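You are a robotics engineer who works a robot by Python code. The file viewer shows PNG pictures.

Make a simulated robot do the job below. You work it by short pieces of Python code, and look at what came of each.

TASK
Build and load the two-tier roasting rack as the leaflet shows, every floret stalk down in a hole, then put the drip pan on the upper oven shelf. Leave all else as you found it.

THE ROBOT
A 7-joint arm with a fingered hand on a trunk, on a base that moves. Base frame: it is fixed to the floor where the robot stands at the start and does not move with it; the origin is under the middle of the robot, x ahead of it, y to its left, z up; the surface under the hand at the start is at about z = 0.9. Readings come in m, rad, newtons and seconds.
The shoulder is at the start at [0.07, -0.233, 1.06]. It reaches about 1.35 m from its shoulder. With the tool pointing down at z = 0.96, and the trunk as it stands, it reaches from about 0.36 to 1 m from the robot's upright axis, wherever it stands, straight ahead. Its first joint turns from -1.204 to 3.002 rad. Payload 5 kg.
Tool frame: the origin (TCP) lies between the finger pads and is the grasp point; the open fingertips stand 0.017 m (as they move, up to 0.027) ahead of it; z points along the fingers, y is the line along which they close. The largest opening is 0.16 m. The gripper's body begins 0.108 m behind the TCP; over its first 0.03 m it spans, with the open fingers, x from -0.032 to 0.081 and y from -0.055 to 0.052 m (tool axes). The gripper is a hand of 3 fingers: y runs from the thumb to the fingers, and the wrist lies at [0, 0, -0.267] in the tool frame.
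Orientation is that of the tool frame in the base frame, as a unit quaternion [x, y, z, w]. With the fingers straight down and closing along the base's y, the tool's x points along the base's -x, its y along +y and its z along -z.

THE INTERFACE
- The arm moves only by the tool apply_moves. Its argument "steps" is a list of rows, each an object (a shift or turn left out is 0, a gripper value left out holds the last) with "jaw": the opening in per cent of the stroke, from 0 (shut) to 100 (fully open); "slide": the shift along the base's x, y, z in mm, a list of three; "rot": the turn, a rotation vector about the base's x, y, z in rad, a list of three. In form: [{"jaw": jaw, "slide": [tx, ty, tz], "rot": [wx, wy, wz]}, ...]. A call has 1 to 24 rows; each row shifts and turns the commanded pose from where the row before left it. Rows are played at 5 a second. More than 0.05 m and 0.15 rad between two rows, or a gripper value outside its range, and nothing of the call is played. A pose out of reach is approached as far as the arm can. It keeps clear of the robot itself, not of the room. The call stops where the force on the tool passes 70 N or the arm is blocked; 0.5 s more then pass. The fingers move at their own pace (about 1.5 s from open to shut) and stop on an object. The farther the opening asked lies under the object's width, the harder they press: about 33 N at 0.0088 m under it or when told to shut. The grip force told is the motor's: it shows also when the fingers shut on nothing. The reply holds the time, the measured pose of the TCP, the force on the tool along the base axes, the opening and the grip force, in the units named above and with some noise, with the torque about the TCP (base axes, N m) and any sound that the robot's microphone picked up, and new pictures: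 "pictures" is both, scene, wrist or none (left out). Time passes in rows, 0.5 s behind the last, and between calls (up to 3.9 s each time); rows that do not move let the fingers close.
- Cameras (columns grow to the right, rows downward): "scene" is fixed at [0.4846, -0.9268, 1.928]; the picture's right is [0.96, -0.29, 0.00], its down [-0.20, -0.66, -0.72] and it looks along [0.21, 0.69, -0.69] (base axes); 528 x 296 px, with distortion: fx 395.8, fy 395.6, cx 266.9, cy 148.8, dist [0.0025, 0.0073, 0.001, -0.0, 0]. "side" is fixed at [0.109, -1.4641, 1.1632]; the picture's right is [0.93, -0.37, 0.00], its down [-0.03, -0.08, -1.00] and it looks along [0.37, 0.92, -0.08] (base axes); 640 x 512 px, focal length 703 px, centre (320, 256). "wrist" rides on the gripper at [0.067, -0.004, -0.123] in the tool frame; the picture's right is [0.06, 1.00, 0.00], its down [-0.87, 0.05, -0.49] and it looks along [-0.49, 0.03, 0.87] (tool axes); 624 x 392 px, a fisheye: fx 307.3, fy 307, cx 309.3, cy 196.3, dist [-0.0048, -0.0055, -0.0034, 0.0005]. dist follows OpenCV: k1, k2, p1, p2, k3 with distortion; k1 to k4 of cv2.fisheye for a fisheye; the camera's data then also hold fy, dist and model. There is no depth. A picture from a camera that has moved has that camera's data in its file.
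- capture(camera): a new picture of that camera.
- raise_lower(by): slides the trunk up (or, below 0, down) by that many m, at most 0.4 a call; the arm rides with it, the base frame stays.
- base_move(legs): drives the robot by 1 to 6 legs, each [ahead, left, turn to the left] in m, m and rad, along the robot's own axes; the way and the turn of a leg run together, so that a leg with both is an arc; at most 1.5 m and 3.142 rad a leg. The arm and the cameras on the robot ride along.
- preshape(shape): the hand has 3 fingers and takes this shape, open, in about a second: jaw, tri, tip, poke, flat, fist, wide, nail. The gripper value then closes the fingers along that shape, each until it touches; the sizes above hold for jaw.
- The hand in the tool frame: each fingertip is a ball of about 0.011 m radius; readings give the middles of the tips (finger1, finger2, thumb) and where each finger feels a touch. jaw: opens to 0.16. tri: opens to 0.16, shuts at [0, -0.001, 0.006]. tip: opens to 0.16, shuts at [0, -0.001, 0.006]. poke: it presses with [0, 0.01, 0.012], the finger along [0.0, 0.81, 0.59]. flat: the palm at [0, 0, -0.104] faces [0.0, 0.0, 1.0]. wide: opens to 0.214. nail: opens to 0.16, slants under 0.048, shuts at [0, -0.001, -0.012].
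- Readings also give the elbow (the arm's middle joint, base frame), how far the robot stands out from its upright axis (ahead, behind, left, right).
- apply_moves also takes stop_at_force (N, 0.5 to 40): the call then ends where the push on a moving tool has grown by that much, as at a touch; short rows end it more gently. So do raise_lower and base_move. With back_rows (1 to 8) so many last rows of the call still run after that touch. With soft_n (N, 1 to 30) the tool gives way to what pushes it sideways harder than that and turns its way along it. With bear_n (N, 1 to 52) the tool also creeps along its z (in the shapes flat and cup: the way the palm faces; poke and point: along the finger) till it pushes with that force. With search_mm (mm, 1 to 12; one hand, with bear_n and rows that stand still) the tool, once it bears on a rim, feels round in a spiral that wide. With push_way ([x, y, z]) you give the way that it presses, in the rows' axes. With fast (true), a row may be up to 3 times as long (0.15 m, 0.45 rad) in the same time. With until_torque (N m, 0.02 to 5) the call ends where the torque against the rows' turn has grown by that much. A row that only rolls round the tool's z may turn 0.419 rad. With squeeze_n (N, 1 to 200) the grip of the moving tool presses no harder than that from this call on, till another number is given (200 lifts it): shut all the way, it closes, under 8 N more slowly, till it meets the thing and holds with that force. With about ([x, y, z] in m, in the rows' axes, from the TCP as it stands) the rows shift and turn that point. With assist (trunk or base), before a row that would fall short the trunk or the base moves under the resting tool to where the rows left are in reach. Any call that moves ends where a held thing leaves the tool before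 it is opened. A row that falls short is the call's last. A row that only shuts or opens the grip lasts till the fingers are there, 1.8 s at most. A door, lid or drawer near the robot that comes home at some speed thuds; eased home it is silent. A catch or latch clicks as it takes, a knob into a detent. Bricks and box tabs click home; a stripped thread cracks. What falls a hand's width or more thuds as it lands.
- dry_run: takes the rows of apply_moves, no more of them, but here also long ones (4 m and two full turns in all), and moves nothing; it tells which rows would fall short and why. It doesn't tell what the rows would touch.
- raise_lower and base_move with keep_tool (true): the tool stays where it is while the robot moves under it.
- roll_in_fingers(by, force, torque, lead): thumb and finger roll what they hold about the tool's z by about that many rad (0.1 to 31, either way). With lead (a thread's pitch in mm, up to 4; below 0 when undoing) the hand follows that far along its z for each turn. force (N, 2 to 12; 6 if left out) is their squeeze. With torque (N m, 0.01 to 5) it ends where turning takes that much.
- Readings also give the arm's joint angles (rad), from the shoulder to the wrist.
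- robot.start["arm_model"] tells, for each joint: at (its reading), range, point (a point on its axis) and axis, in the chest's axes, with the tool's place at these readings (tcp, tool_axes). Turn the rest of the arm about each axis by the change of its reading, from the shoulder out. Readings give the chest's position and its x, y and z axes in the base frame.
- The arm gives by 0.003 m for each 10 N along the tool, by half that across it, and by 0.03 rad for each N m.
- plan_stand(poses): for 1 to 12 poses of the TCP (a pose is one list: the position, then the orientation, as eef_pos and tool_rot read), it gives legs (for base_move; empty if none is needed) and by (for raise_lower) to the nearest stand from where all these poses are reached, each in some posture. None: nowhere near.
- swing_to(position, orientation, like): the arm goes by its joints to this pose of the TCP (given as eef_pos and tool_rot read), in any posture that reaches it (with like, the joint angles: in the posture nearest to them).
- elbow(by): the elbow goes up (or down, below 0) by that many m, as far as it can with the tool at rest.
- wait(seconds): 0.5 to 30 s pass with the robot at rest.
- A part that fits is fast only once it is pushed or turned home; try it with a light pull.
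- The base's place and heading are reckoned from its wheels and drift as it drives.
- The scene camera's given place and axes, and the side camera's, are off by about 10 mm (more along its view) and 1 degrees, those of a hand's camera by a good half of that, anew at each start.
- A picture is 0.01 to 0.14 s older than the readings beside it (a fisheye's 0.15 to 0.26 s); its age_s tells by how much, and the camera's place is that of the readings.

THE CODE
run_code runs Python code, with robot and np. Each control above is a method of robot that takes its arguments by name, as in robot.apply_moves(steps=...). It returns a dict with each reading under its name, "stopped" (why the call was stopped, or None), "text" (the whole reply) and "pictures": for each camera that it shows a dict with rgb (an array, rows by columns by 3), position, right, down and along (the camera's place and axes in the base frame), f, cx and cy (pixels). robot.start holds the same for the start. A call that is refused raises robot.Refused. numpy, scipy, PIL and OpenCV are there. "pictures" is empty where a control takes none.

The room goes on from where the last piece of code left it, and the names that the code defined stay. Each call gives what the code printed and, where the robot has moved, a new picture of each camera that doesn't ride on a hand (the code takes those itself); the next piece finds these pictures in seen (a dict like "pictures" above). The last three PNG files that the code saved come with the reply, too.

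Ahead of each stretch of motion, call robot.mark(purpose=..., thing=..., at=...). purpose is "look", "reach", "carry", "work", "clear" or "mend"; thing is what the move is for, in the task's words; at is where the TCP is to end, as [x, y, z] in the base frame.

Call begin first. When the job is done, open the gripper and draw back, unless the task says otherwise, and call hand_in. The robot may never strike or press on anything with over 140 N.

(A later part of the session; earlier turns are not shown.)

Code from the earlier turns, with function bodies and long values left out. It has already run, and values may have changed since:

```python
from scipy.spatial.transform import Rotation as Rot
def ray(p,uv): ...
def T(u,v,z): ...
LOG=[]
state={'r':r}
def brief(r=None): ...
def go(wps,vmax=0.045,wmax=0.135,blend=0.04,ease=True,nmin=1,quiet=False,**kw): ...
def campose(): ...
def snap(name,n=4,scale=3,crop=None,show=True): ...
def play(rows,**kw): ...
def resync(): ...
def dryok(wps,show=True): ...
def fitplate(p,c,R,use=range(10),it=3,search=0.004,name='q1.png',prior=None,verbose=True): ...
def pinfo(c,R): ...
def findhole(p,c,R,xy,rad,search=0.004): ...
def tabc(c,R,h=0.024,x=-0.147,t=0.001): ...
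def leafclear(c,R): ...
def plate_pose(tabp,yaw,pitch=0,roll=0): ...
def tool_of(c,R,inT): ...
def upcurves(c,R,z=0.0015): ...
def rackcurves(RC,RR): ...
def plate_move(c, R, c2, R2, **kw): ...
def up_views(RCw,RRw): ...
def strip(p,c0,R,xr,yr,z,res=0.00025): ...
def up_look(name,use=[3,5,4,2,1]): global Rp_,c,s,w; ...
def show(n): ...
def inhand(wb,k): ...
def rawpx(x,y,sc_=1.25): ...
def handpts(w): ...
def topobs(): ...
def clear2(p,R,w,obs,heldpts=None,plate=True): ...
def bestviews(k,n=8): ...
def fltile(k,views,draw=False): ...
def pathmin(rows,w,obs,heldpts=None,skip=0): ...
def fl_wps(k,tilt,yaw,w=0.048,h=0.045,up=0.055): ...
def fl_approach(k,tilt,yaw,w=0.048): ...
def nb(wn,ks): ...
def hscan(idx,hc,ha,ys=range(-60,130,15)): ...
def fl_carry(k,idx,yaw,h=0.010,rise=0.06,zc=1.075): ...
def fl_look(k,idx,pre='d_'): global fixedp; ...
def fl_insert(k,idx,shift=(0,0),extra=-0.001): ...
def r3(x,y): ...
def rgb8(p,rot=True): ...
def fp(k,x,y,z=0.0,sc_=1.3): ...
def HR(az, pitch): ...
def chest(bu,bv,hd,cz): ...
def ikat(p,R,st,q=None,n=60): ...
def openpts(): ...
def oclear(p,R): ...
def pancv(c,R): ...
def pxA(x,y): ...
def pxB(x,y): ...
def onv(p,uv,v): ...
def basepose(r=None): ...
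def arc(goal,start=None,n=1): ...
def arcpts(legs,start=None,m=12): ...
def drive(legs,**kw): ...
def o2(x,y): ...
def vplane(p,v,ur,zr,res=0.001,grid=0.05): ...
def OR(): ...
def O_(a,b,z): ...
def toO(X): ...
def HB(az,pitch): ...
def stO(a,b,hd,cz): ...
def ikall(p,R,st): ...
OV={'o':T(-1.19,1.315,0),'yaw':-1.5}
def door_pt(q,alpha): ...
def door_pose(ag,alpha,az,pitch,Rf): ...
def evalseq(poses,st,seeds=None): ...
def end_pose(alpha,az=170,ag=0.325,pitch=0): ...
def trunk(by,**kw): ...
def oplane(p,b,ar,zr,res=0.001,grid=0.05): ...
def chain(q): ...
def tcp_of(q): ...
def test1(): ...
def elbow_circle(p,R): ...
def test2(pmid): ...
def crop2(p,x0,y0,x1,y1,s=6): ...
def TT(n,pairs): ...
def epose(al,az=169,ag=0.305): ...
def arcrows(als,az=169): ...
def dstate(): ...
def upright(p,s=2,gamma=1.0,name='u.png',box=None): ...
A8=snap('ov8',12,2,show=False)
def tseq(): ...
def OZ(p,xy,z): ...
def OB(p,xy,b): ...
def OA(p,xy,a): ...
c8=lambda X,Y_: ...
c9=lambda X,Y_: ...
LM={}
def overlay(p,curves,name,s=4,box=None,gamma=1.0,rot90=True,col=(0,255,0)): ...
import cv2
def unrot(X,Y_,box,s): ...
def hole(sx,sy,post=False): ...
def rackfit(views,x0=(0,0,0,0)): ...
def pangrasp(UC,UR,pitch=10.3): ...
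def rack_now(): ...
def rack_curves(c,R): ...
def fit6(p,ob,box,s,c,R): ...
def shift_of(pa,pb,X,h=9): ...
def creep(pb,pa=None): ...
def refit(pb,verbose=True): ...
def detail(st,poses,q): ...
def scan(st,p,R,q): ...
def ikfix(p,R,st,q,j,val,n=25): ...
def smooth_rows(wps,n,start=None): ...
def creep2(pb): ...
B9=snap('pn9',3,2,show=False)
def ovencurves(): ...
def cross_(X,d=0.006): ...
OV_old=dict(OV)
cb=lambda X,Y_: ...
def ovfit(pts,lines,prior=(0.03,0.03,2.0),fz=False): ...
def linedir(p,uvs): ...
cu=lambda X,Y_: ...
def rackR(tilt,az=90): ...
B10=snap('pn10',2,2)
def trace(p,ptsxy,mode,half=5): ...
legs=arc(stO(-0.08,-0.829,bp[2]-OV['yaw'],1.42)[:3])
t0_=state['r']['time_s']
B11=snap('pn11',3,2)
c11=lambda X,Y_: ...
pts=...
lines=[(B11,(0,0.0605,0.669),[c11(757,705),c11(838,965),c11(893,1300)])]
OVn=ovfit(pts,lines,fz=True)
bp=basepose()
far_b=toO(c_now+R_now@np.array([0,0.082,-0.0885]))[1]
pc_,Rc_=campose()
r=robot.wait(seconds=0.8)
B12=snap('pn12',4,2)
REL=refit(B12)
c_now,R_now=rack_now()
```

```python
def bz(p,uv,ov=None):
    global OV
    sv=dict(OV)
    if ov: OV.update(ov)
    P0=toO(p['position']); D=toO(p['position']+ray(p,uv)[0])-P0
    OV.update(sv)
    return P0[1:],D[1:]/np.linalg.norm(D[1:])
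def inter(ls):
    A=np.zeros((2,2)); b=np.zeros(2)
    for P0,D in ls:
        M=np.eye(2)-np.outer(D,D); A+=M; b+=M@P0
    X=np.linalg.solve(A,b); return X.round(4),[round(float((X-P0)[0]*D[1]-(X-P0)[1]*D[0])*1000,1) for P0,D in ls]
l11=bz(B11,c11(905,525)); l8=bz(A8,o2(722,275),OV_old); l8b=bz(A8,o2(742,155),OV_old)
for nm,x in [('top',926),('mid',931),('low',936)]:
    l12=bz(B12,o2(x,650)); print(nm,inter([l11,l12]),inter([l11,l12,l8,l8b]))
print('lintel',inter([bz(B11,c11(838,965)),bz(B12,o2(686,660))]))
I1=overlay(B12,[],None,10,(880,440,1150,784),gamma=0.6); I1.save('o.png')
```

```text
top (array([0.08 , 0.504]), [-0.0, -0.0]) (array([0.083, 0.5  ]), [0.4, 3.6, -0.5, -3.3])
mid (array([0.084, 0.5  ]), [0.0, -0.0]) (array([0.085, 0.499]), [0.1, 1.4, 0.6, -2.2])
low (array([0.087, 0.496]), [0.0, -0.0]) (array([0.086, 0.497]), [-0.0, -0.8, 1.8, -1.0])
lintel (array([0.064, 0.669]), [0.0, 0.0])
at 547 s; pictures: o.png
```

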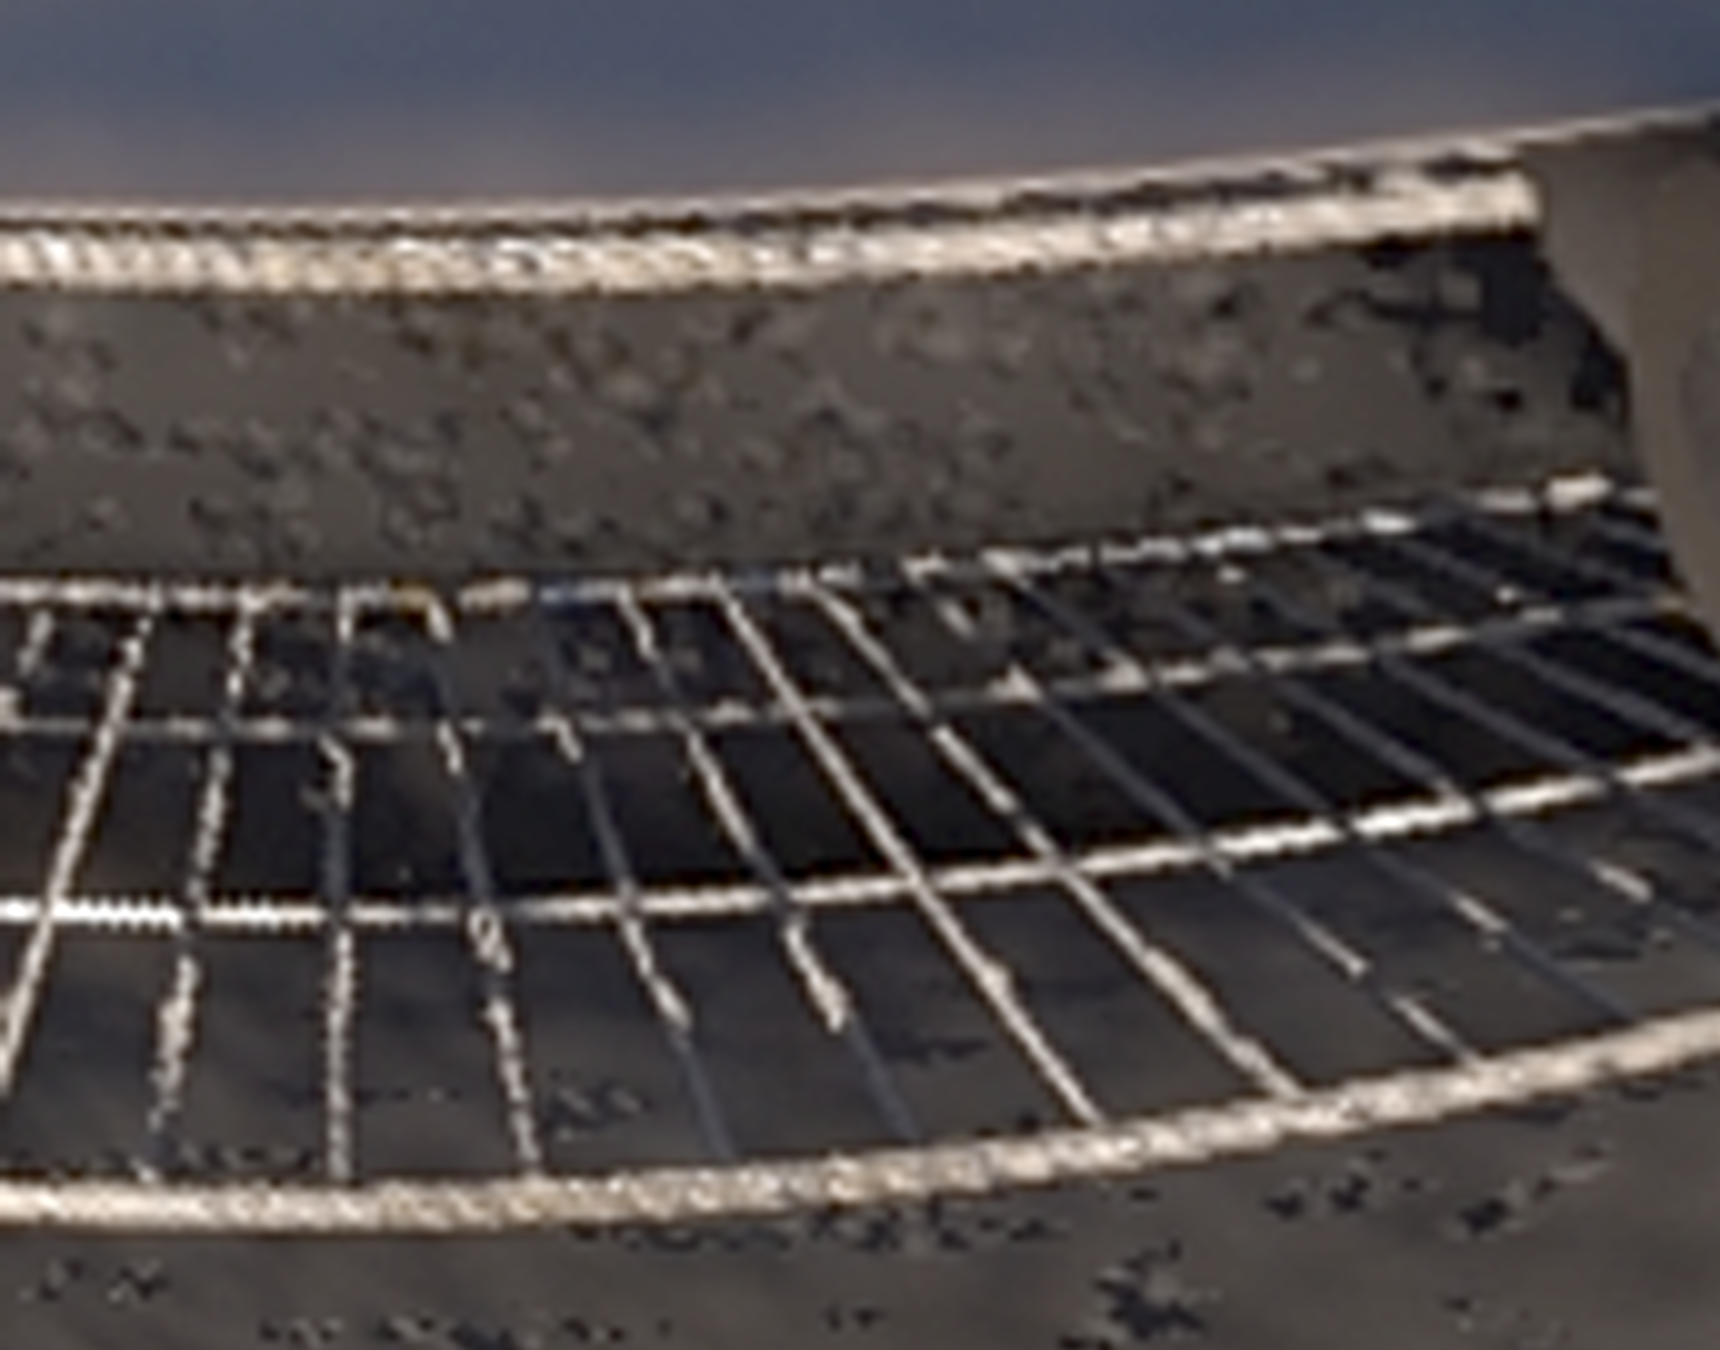

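```python
def tcp_for(a,b,z,tilt,az=90):
    Rr=rackR(tilt,az); Rt=Rr@REL[1].T
    return O_(a,b,z)-Rt@REL[0],Rt
pc_,Rc_=campose(); state['cmd']=(pc_,Rc_)
wp=[tcp_for(-0.03,-0.06,0.611,5.3),tcp_for(-0.03,0.045,0.608,5.0)]
robot.mark(purpose='carry',thing='drip pan',at=[float(x) for x in tcp_for(-0.03,0.106,0.5915,0)[0]])
r=play(smooth_rows(wp,20)); brief(r); print(r['fingertips'])
B13=snap('pn13',3,2,show=False)
REL=refit(B13)
c_now,R_now=rack_now(); print(toO(c_now),np.degrees(Rot.from_matrix(OR().T@R_now).as_euler('ZXY')),toO(np.array(r['elbow'])))
def aline(b,z,a0=-0.4,a1=0.31): return np.array([O_(a,b,z) for a in np.linspace(a0,a1,80)])
overlay(B13,[aline(0.085,0.499),aline(0.064,0.669),aline(0.085,0.359)],'o.png',3,None,gamma=0.55,rot90=True);
```

```text
t 553.9 uvz [-1.259  1.279  0.566] F [0.4, 0.1, -24.8] M [-1.4, -0.6, -0.02] open 0.0798 grip 33.5 q [-0.049, 0.398, -0.564, 1.78, 1.004, 0.161, 0.216] 
    ['touch: [[0.0147, 0.036, 0.0039], [-0.0146, 0.0348, 0.0046], [-0.0004, -0.0584, 0.0055]]', "joints allow a turn about the tool's z of: [3.142, -3.316]"]
[[0.0146, 0.0435, 0.0063], [-0.0154, 0.0446, 0.0068], [0.0006, -0.065, 0.0023]]
since first lift mm [-1.1  3.2 -5.3] deg [-4.68  0.28  0.48] match [0.86, 0.94, 0.81, 0.93, 0.83]
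tips in rack frame [array([-14.7, -68.6,   6.9]), array([ 15.3, -68.7,   8.4]), array([  0.5, -41.3, -98. ])]
[-0.03   0.045  0.607] [0.163 5.005 0.175] [ 0.298 -0.616  0.504]
at 555 s; pictures: scene, side, o.png
```

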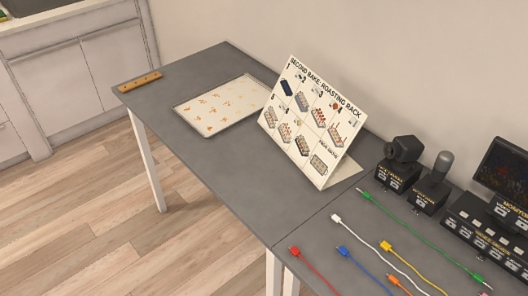

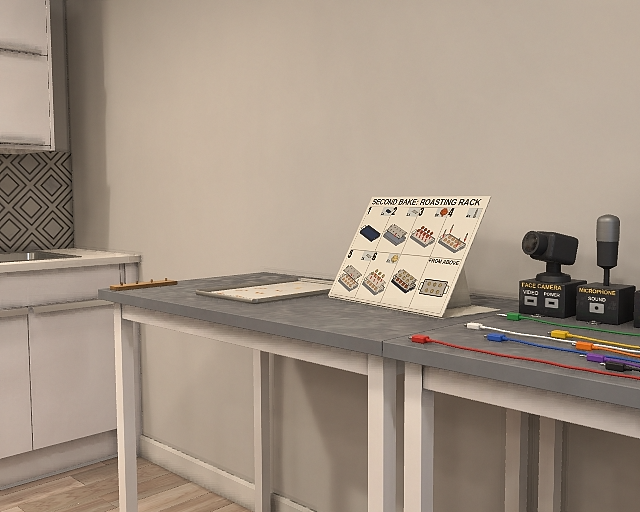

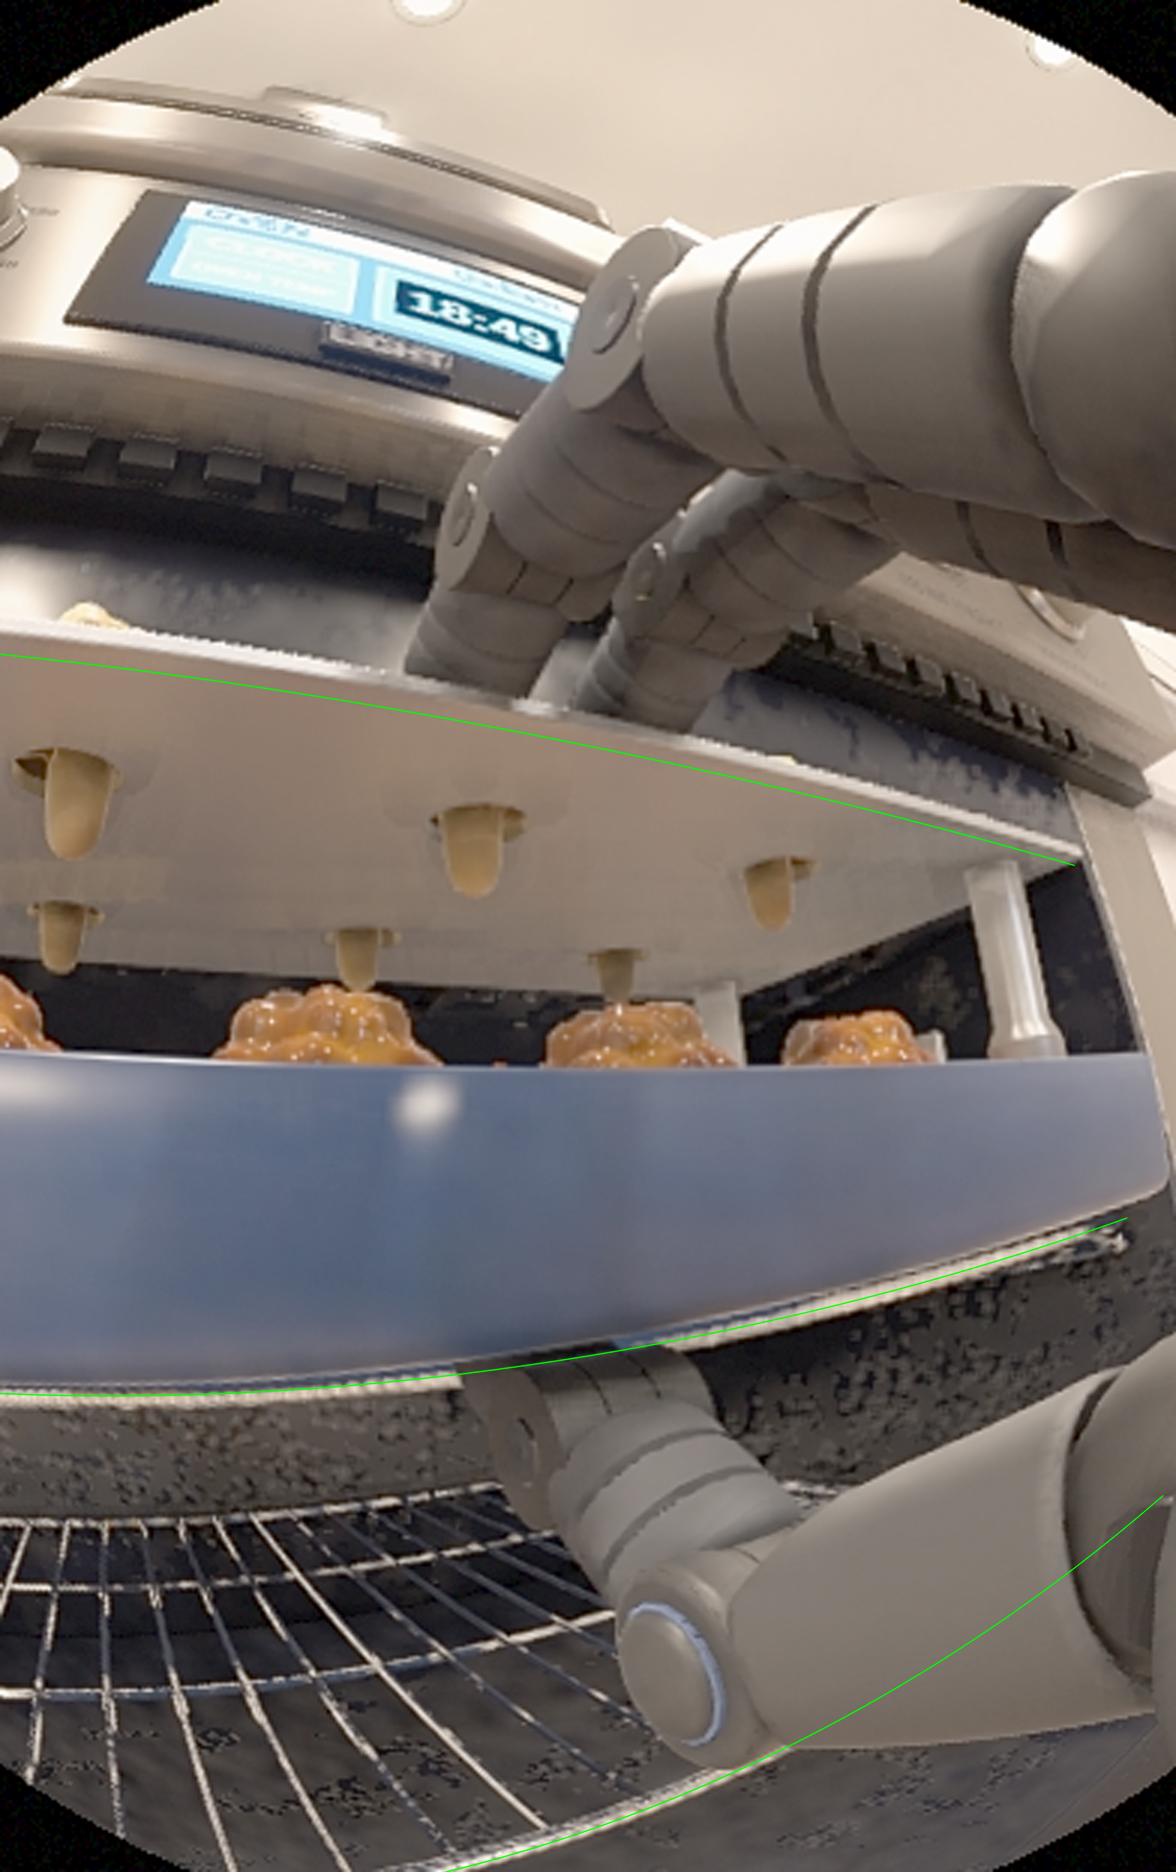

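```python
pc_,Rc_=campose(); state['cmd']=(pc_,Rc_)
wp=[tcp_for(-0.03,0.09,0.603,2.8),tcp_for(-0.03,0.105,0.5965,0.8)]
r=play(smooth_rows(wp,11)+[{},{}]); brief(r); print(r['fingertips'])
def FO(): 
    r=state['r']; return (OR().T@np.array(r.get('mean force',r['wrist_force']))).round(1),(OR().T@np.array(r['moment'])).round(2)
print(FO())
B14=snap('pn14',2,2,show=False)
REL=refit(B14)
c_now,R_now=rack_now(); print(toO(c_now),np.degrees(Rot.from_matrix(OR().T@R_now).as_euler('ZXY')))
overlay(B14,[aline(0.085,0.499),aline(0.064,0.669),aline(0.085,0.359)],'o.png',3,None,gamma=0.55,rot90=True);
```

```text
t 559.6 uvz [-1.26   1.336  0.557] F [0.2, -0.1, -24.9] M [-1.4, -0.63, 0.03] open 0.0797 grip 33.3 q [0.021, 0.398, -0.536, 1.726, 0.942, 0.051, 0.234] 
    ['mean force: [0.17, 0.17, -24.92]', 'touch: [[0.0157, 0.036, 0.004], [-0.0155, 0.0368, 0.0043], [0.0002, -0.0578, 0.005]]', "joints allow a turn about the tool's z of: [3.142, -3.316]"]
[[0.0146, 0.0435, 0.0063], [-0.0154, 0.0446, 0.0068], [0.0002, -0.066, 0.0034]]
(array([  0.2,   0.1, -24.9]), array([-1.54, -0.01,  0.03]))
since first lift mm [-1.3  3.  -5.5] deg [-4.7   0.13  0.86] match [0.87, 0.95, 0.81, 0.92, 0.82]
tips in rack frame [array([-14.9, -68.3,   7.2]), array([ 15.1, -68.6,   8.6]), array([  0.6, -39.7, -98.4])]
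[-0.031  0.106  0.595] [ 0.439  0.583 -0.026]
at 560 s; pictures: scene, side, o.png
```

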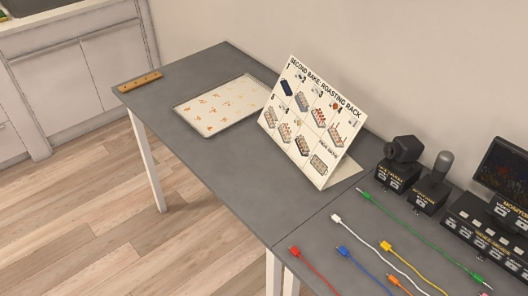

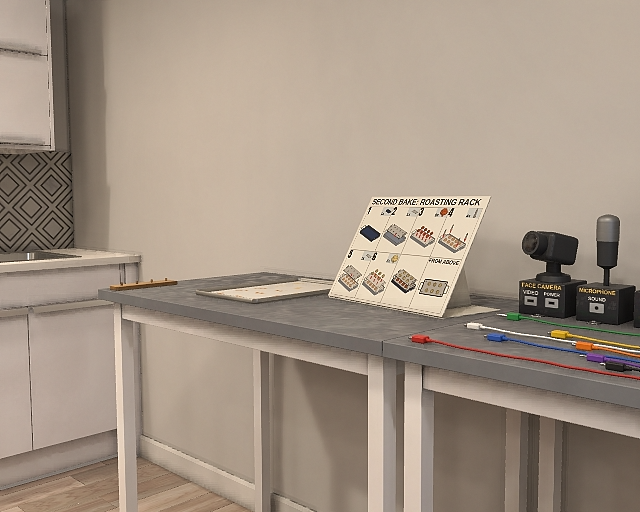

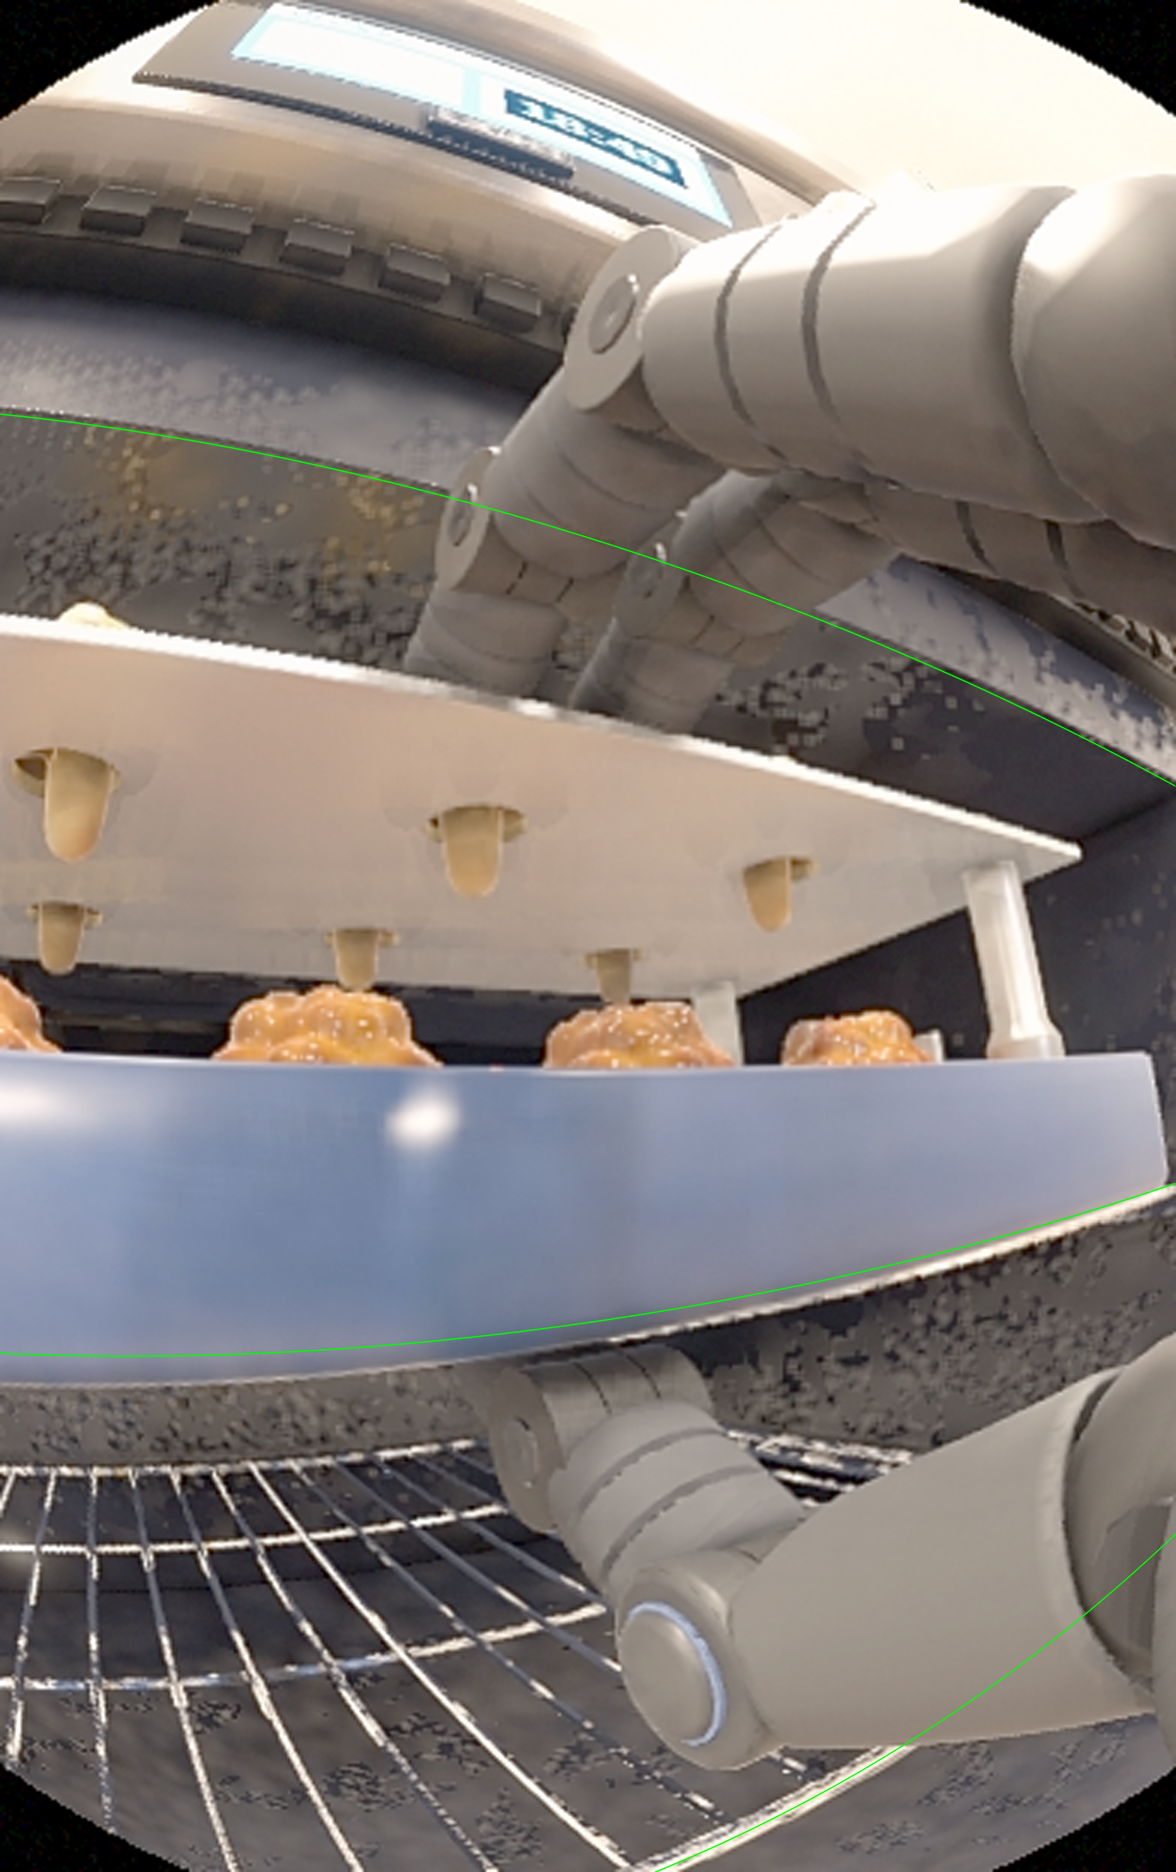

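```python
axo=OR()[:,0]
def dn_rows(lst): return [{'slide':[0,0,-z_],'rot':[float(x) for x in -axo*np.radians(a_r)]} for z_,a_r in lst]
r=play(dn_rows([(1,0.1),(2,0.25),(2,0.3),(2,0.45),(2,0.55),(2,0.55),(2,0.55),(1,0.25)])+[{},{},{}]); brief(r); print(r['fingertips'],FO())
B15=snap('pn15',2,2,show=False)
REL=refit(B15)
c_now,R_now=rack_now(); print(toO(c_now),np.degrees(Rot.from_matrix(OR().T@R_now).as_euler('ZXY')))
```

```text
t 565.1 uvz [-1.259  1.337  0.551] F [0.2, 2.1, -0.8] M [-0.55, -0.17, 0.02] open 0.0839 grip 32.8 q [0.019, 0.393, -0.532, 1.717, 0.934, 0.035, 0.243] 
    ['mean force: [0.92, 0.31, -0.13]', 'touch: [[0.0153, 0.0416, 0.004], [-0.0153, 0.0405, 0.0048], [-0.0004, -0.0533, 0.0062]]', "joints allow a turn about the tool's z of: [3.142, -3.316]"]
[[0.0149, 0.0487, 0.0062], [-0.0149, 0.0481, 0.0058], [0.0003, -0.06, 0.0038]] (array([ 1. , -0.1, -0.1]), array([-0.57,  0.07,  0.02]))
since first lift mm [-1.   1.6  0.8] deg [-3.73  0.37  0.66] match [0.83, 0.94, 0.92, 0.91, 0.87]
tips in rack frame [array([-15.3, -68. ,   7.1]), array([ 14.5, -68.6,   6.7]), array([  0.7, -40.9, -98. ])]
[-0.031  0.107  0.593] [0.135 0.386 0.565]
at 566 s; pictures: scene, side
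```

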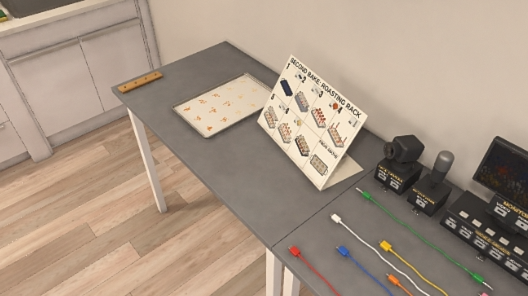

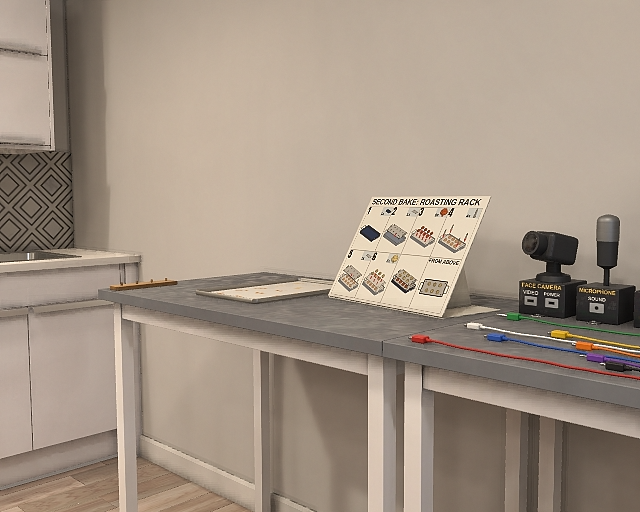

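```python
def pivot_rows(deg,n,piv):
    pc_,Rc_=campose(); Q=Rot.from_rotvec(axo*np.radians(deg)).as_matrix()
    return smooth_rows([(piv+Q@(pc_-piv),Q@Rc_)],n,start=(pc_,Rc_))
r=play(pivot_rows(-2.0,5,O_(-0.03,0.084,0.504))+[{},{},{}]); brief(r); print(r['fingertips'],FO())
B16=snap('pn16',2,2,show=False)
REL=refit(B16)
c_now,R_now=rack_now(); print(toO(c_now),np.degrees(Rot.from_matrix(OR().T@R_now).as_euler('ZXY')))
```

```text
t 569.6 uvz [-1.26   1.339  0.551] F [3.9, -2.8, -4.6] M [-0.25, 0.09, 0.02] open 0.0835 grip 33.0 q [0.021, 0.4, -0.536, 1.731, 0.935, 0.002, 0.236] 
    ['mean force: [3.66, -1.6, -3.81]', 'touch: [[0.0156, 0.0411, 0.0037], [-0.0152, 0.0411, 0.0043], [0.0001, -0.0534, 0.0064]]', "joints allow a turn about the tool's z of: [3.142, -3.316]"]
[[0.015, 0.048, 0.0056], [-0.0149, 0.0481, 0.0058], [0.0003, -0.06, 0.0038]] (array([ 2.7, -2.9, -3.8]), array([-0.19,  0.18,  0.02]))
since first lift mm [-0.9  1.6  1.1] deg [-3.2   0.51  0.58] match [0.86, 0.92, 0.87, 0.92, 0.87]
tips in rack frame [array([-15.4, -68.3,   6.5]), array([ 14.5, -68.5,   7. ]), array([  1. , -41.8, -98. ])]
[-0.03   0.108  0.59 ] [ 0.021 -0.333  0.655]
at 570 s; pictures: scene, side
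```

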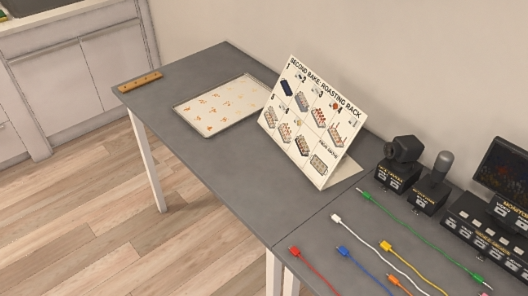

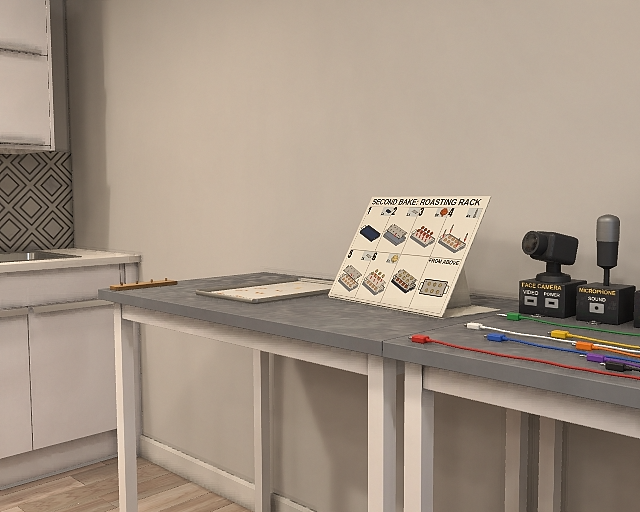

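```python
CS,RS=c_now.copy(),R_now.copy()
pc_,Rc_=campose(); state['cmd']=(pc_,Rc_); print(toO(pc_),np.degrees(np.arcsin(Rc_[2,2])))
ac=toO(CS)[0]
RP=HB(90+OV['yaw'],3)
wall=toO(CS)[1]-0.082
ppush0=O_(ac,wall-0.011-0.006-0.010,0.521-0.0297)
ppush1=O_(ac,0.14-0.011-0.006,0.521-0.0297)
back=pc_+OR()@np.array([0,-0.045,-0.004])
print(dryok([(back,Rc_,0.115),(ppush0,RP,0.036),(ppush1,RP,0.036)]),toO(back),toO(ppush0))
robot.mark(purpose='clear',thing='drip pan',at=[float(x) for x in back])
r=play([{'jaw':0.115/0.0016,'slide':[0,0,-1.5]},{'slide':[0,0,-1.5]},{}]); state['jaw']=0.115; brief(r); print(r['fingertips'],FO())
B17=snap('pn17',2,2,show=False)
overlay(B17,rack_curves(CS,RS)+[aline(0.085,0.499)],'o.png',3,None,gamma=0.7,rot90=True);
```

```text
[-0.03   0.046  0.549] 14.96280262728096
True [-0.03   0.001  0.545] [-0.03  -0.001  0.491]
t 573.6 uvz [-1.261  1.339  0.55 ] F [-0.8, 0.5, 0.2] M [-0.02, 0.0, -0.01] open 0.1092 grip 0.0 q [0.023, 0.4, -0.538, 1.723, 0.935, 0.014, 0.237] 
    ["joints allow a turn about the tool's z of: [3.142, -3.316]"]
[[0.0151, 0.067, 0.0065], [-0.0151, 0.066, 0.0068], [-0.0003, -0.0718, 0.0049]] (array([-0.5,  0.8,  0.2]), array([-0.02,  0.01, -0.01]))
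at 574 s; pictures: scene, side, o.png
```

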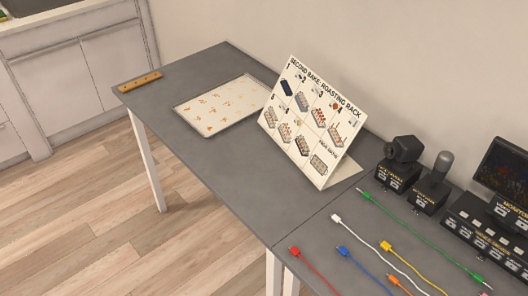

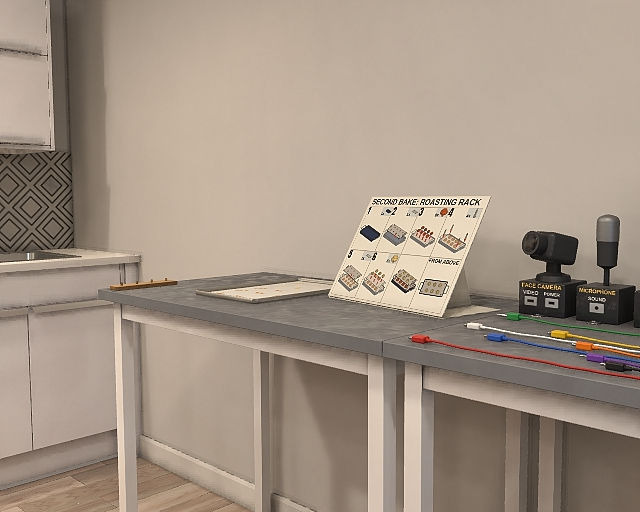

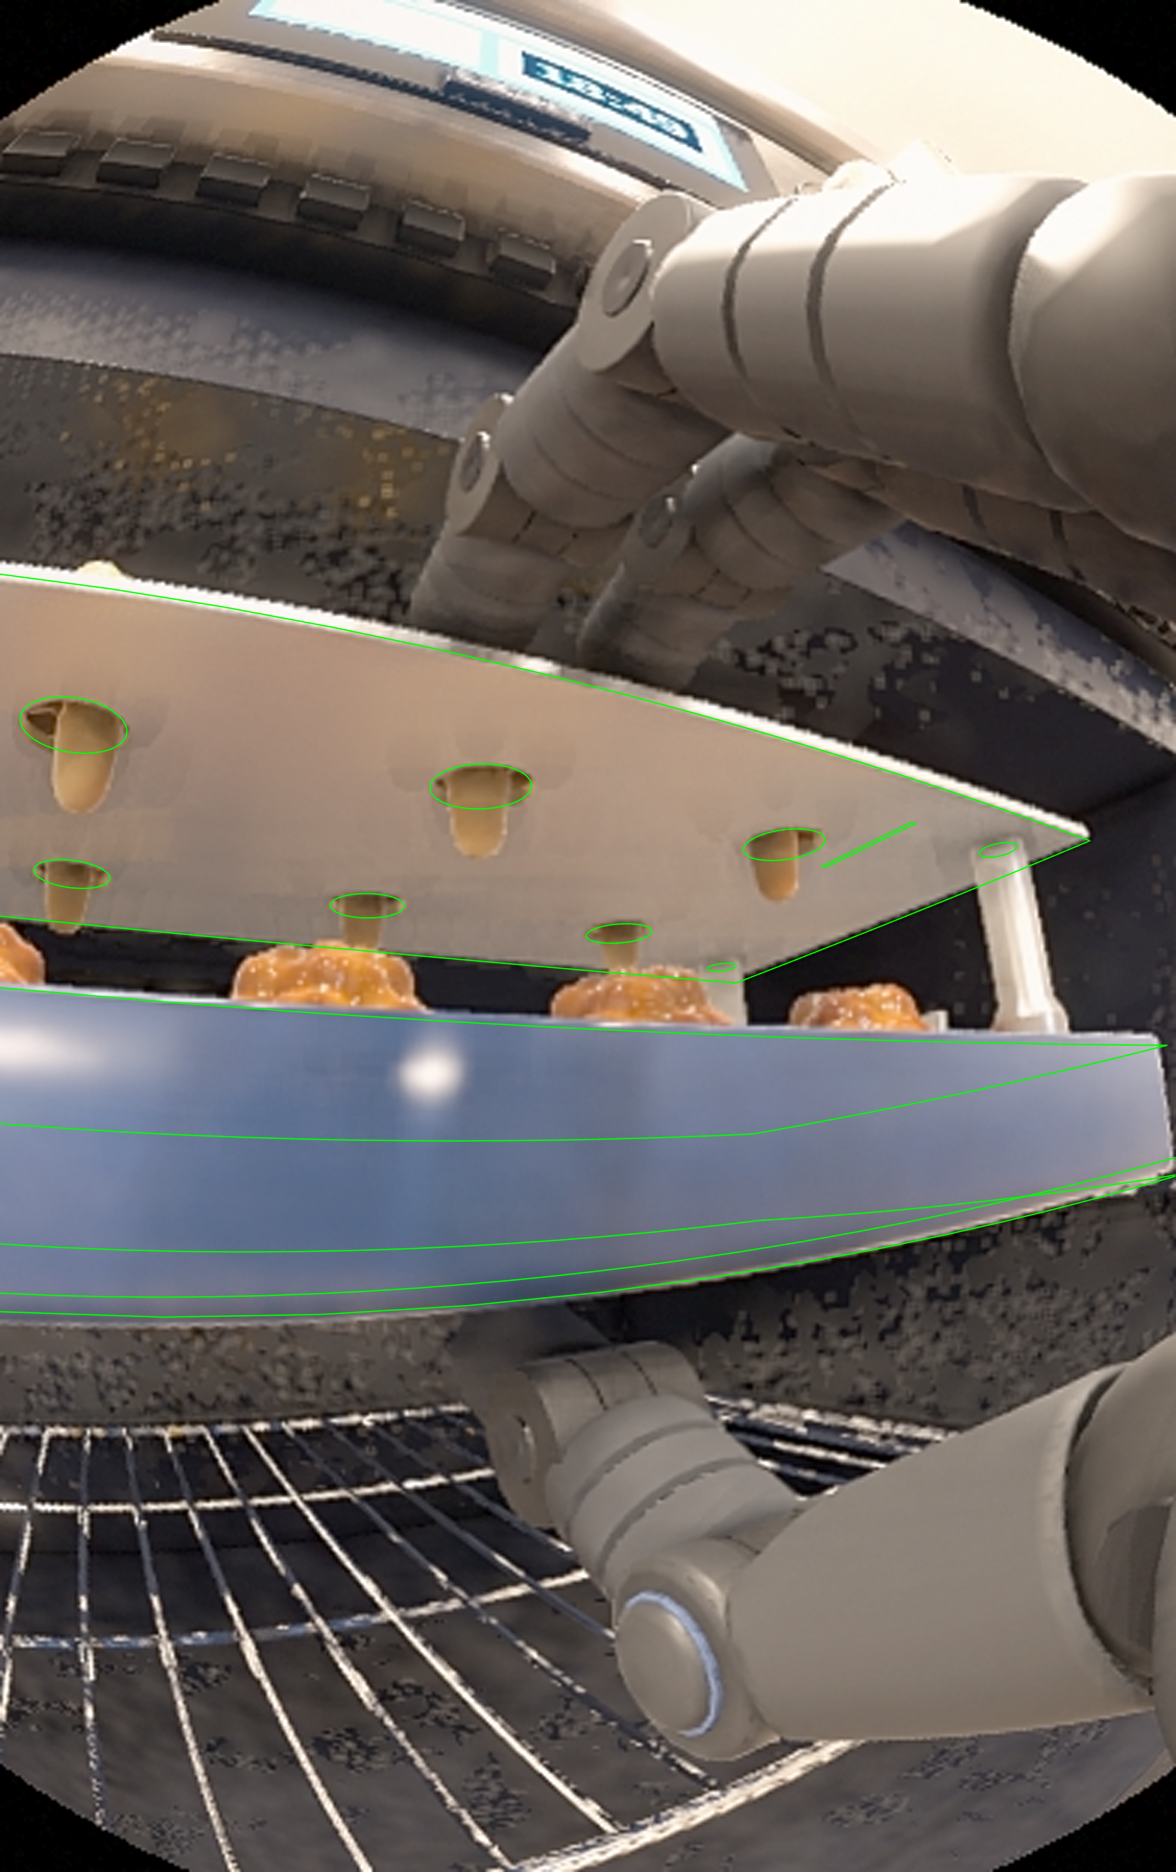

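```python
resync(); pc_,Rc_=state['cmd']
back=O_(ac,-0.003,0.545)
midp=O_(ac,-0.008,0.522); Rmid=HB(90+OV['yaw'],10)
robot.mark(purpose='reach',thing='drip pan',at=[float(x) for x in ppush0])
r=go([(back,Rc_,0.115),(midp,Rmid,0.10),(ppush0,RP,0.036)],vmax=0.02,blend=0.012)
pc_,Rc_=campose()
print([toO(pc_+Rc_@np.array(tp)).round(4) for tp in r['fingertips']],FO())
B18=snap('pn18',4,2,show=False)
overlay(B18,rack_curves(CS,RS)+[aline(0.085,0.499),aline(0.085,0.359)],'o.png',3,None,gamma=0.7,rot90=True);
```

```text
t 575.5 uvz [-1.258  1.29   0.492] F [0.3, -0.2, 0.3] M [0.0, -0.01, 0.01] open 0.051 grip 0.0 q [-0.07, 0.401, -0.539, 1.819, 0.913, -0.175, 0.199] 
    ["joints allow a turn about the tool's z of: [3.142, -3.316]"]
    err mm [ 0.9 -1.2  0.8] deg [-0.23 -0.18  0.08] rows 7
[array([-0.045,  0.002,  0.525]), array([-0.014,  0.004,  0.527]), array([-0.029,  0.005,  0.451])] (array([ 0.2, -0.3,  0.3]), array([-0.  , -0.01,  0.01]))
at 576 s; pictures: scene, side, o.png
```

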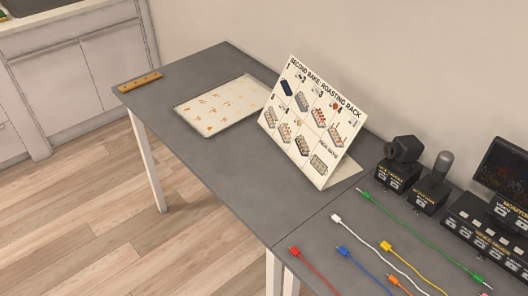

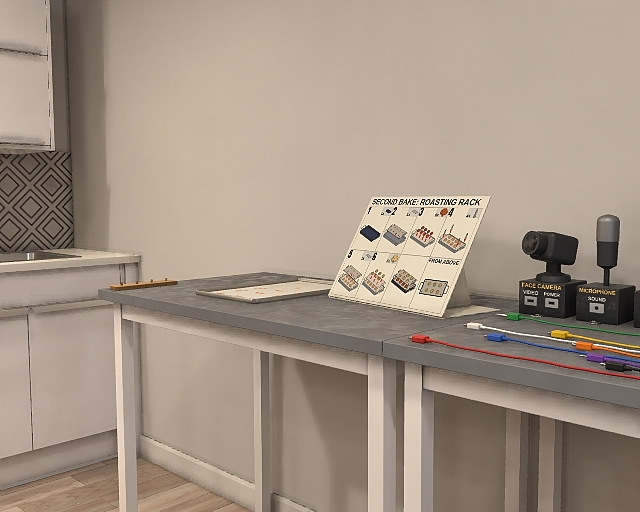

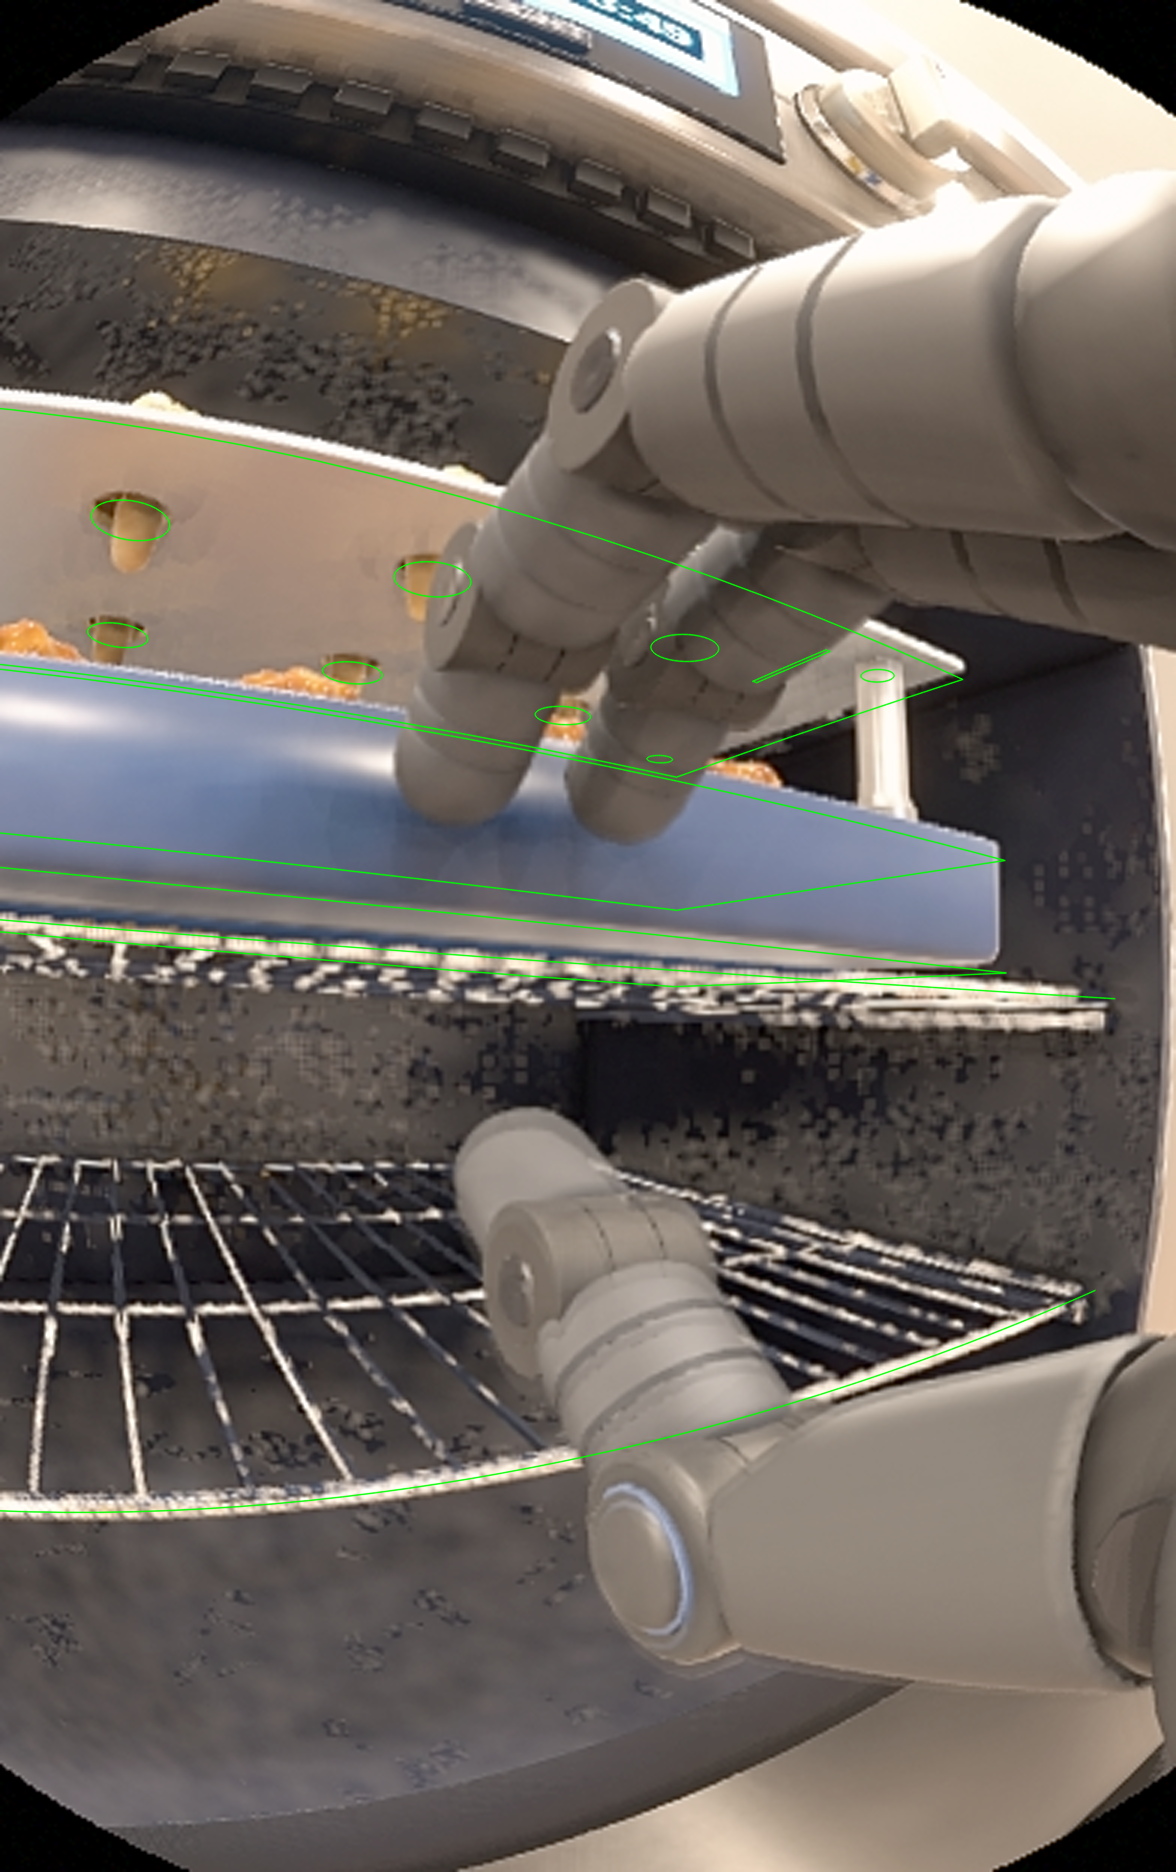

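```python
robot.mark(purpose='work',thing='drip pan',at=[float(x) for x in ppush1])
ppush1=O_(ac,0.14-0.011-0.004,0.521-0.0297)
r=play(smooth_rows([(ppush1,RP)],14),stop_at_force=30); brief(r); print(r['stopped'])
pc_,Rc_=campose()
print([toO(pc_+Rc_@np.array(tp)).round(4) for tp in r['fingertips']],FO())
B19=snap('pn19',4,2,show=False)
wall2=np.mean([toO(pc_+Rc_@np.array(tp))[1] for tp in r['fingertips'][:2]])+0.010
CS2=O_(ac,wall2+0.082,0.5925); RS2=OR().copy()
overlay(B19,rack_curves(CS2,RS2)+[aline(0.085,0.499),aline(0.085,0.359)],'o.png',3,None,gamma=0.7,rot90=True);
```

```text
t 581.5 uvz [-1.26   1.415  0.49 ] F [4.7, -8.2, 1.4] M [0.28, 0.1, 0.03] open 0.0362 grip 0.0 q [0.106, 0.393, -0.499, 1.609, 0.798, -0.192, 0.305] 
    ['touch: [[0.017, 0.0282, 0.0192], [-0.0124, 0.0261, 0.0188], -]', "joints allow a turn about the tool's z of: [3.142, -3.665]"]
None
[array([-0.046,  0.126,  0.52 ]), array([-0.016,  0.127,  0.519]), array([-0.03 ,  0.128,  0.461])] (array([ 1. , -9.4,  1.4]), array([ 0.3 , -0.02,  0.03]))
at 582 s; pictures: scene, side, o.png
```

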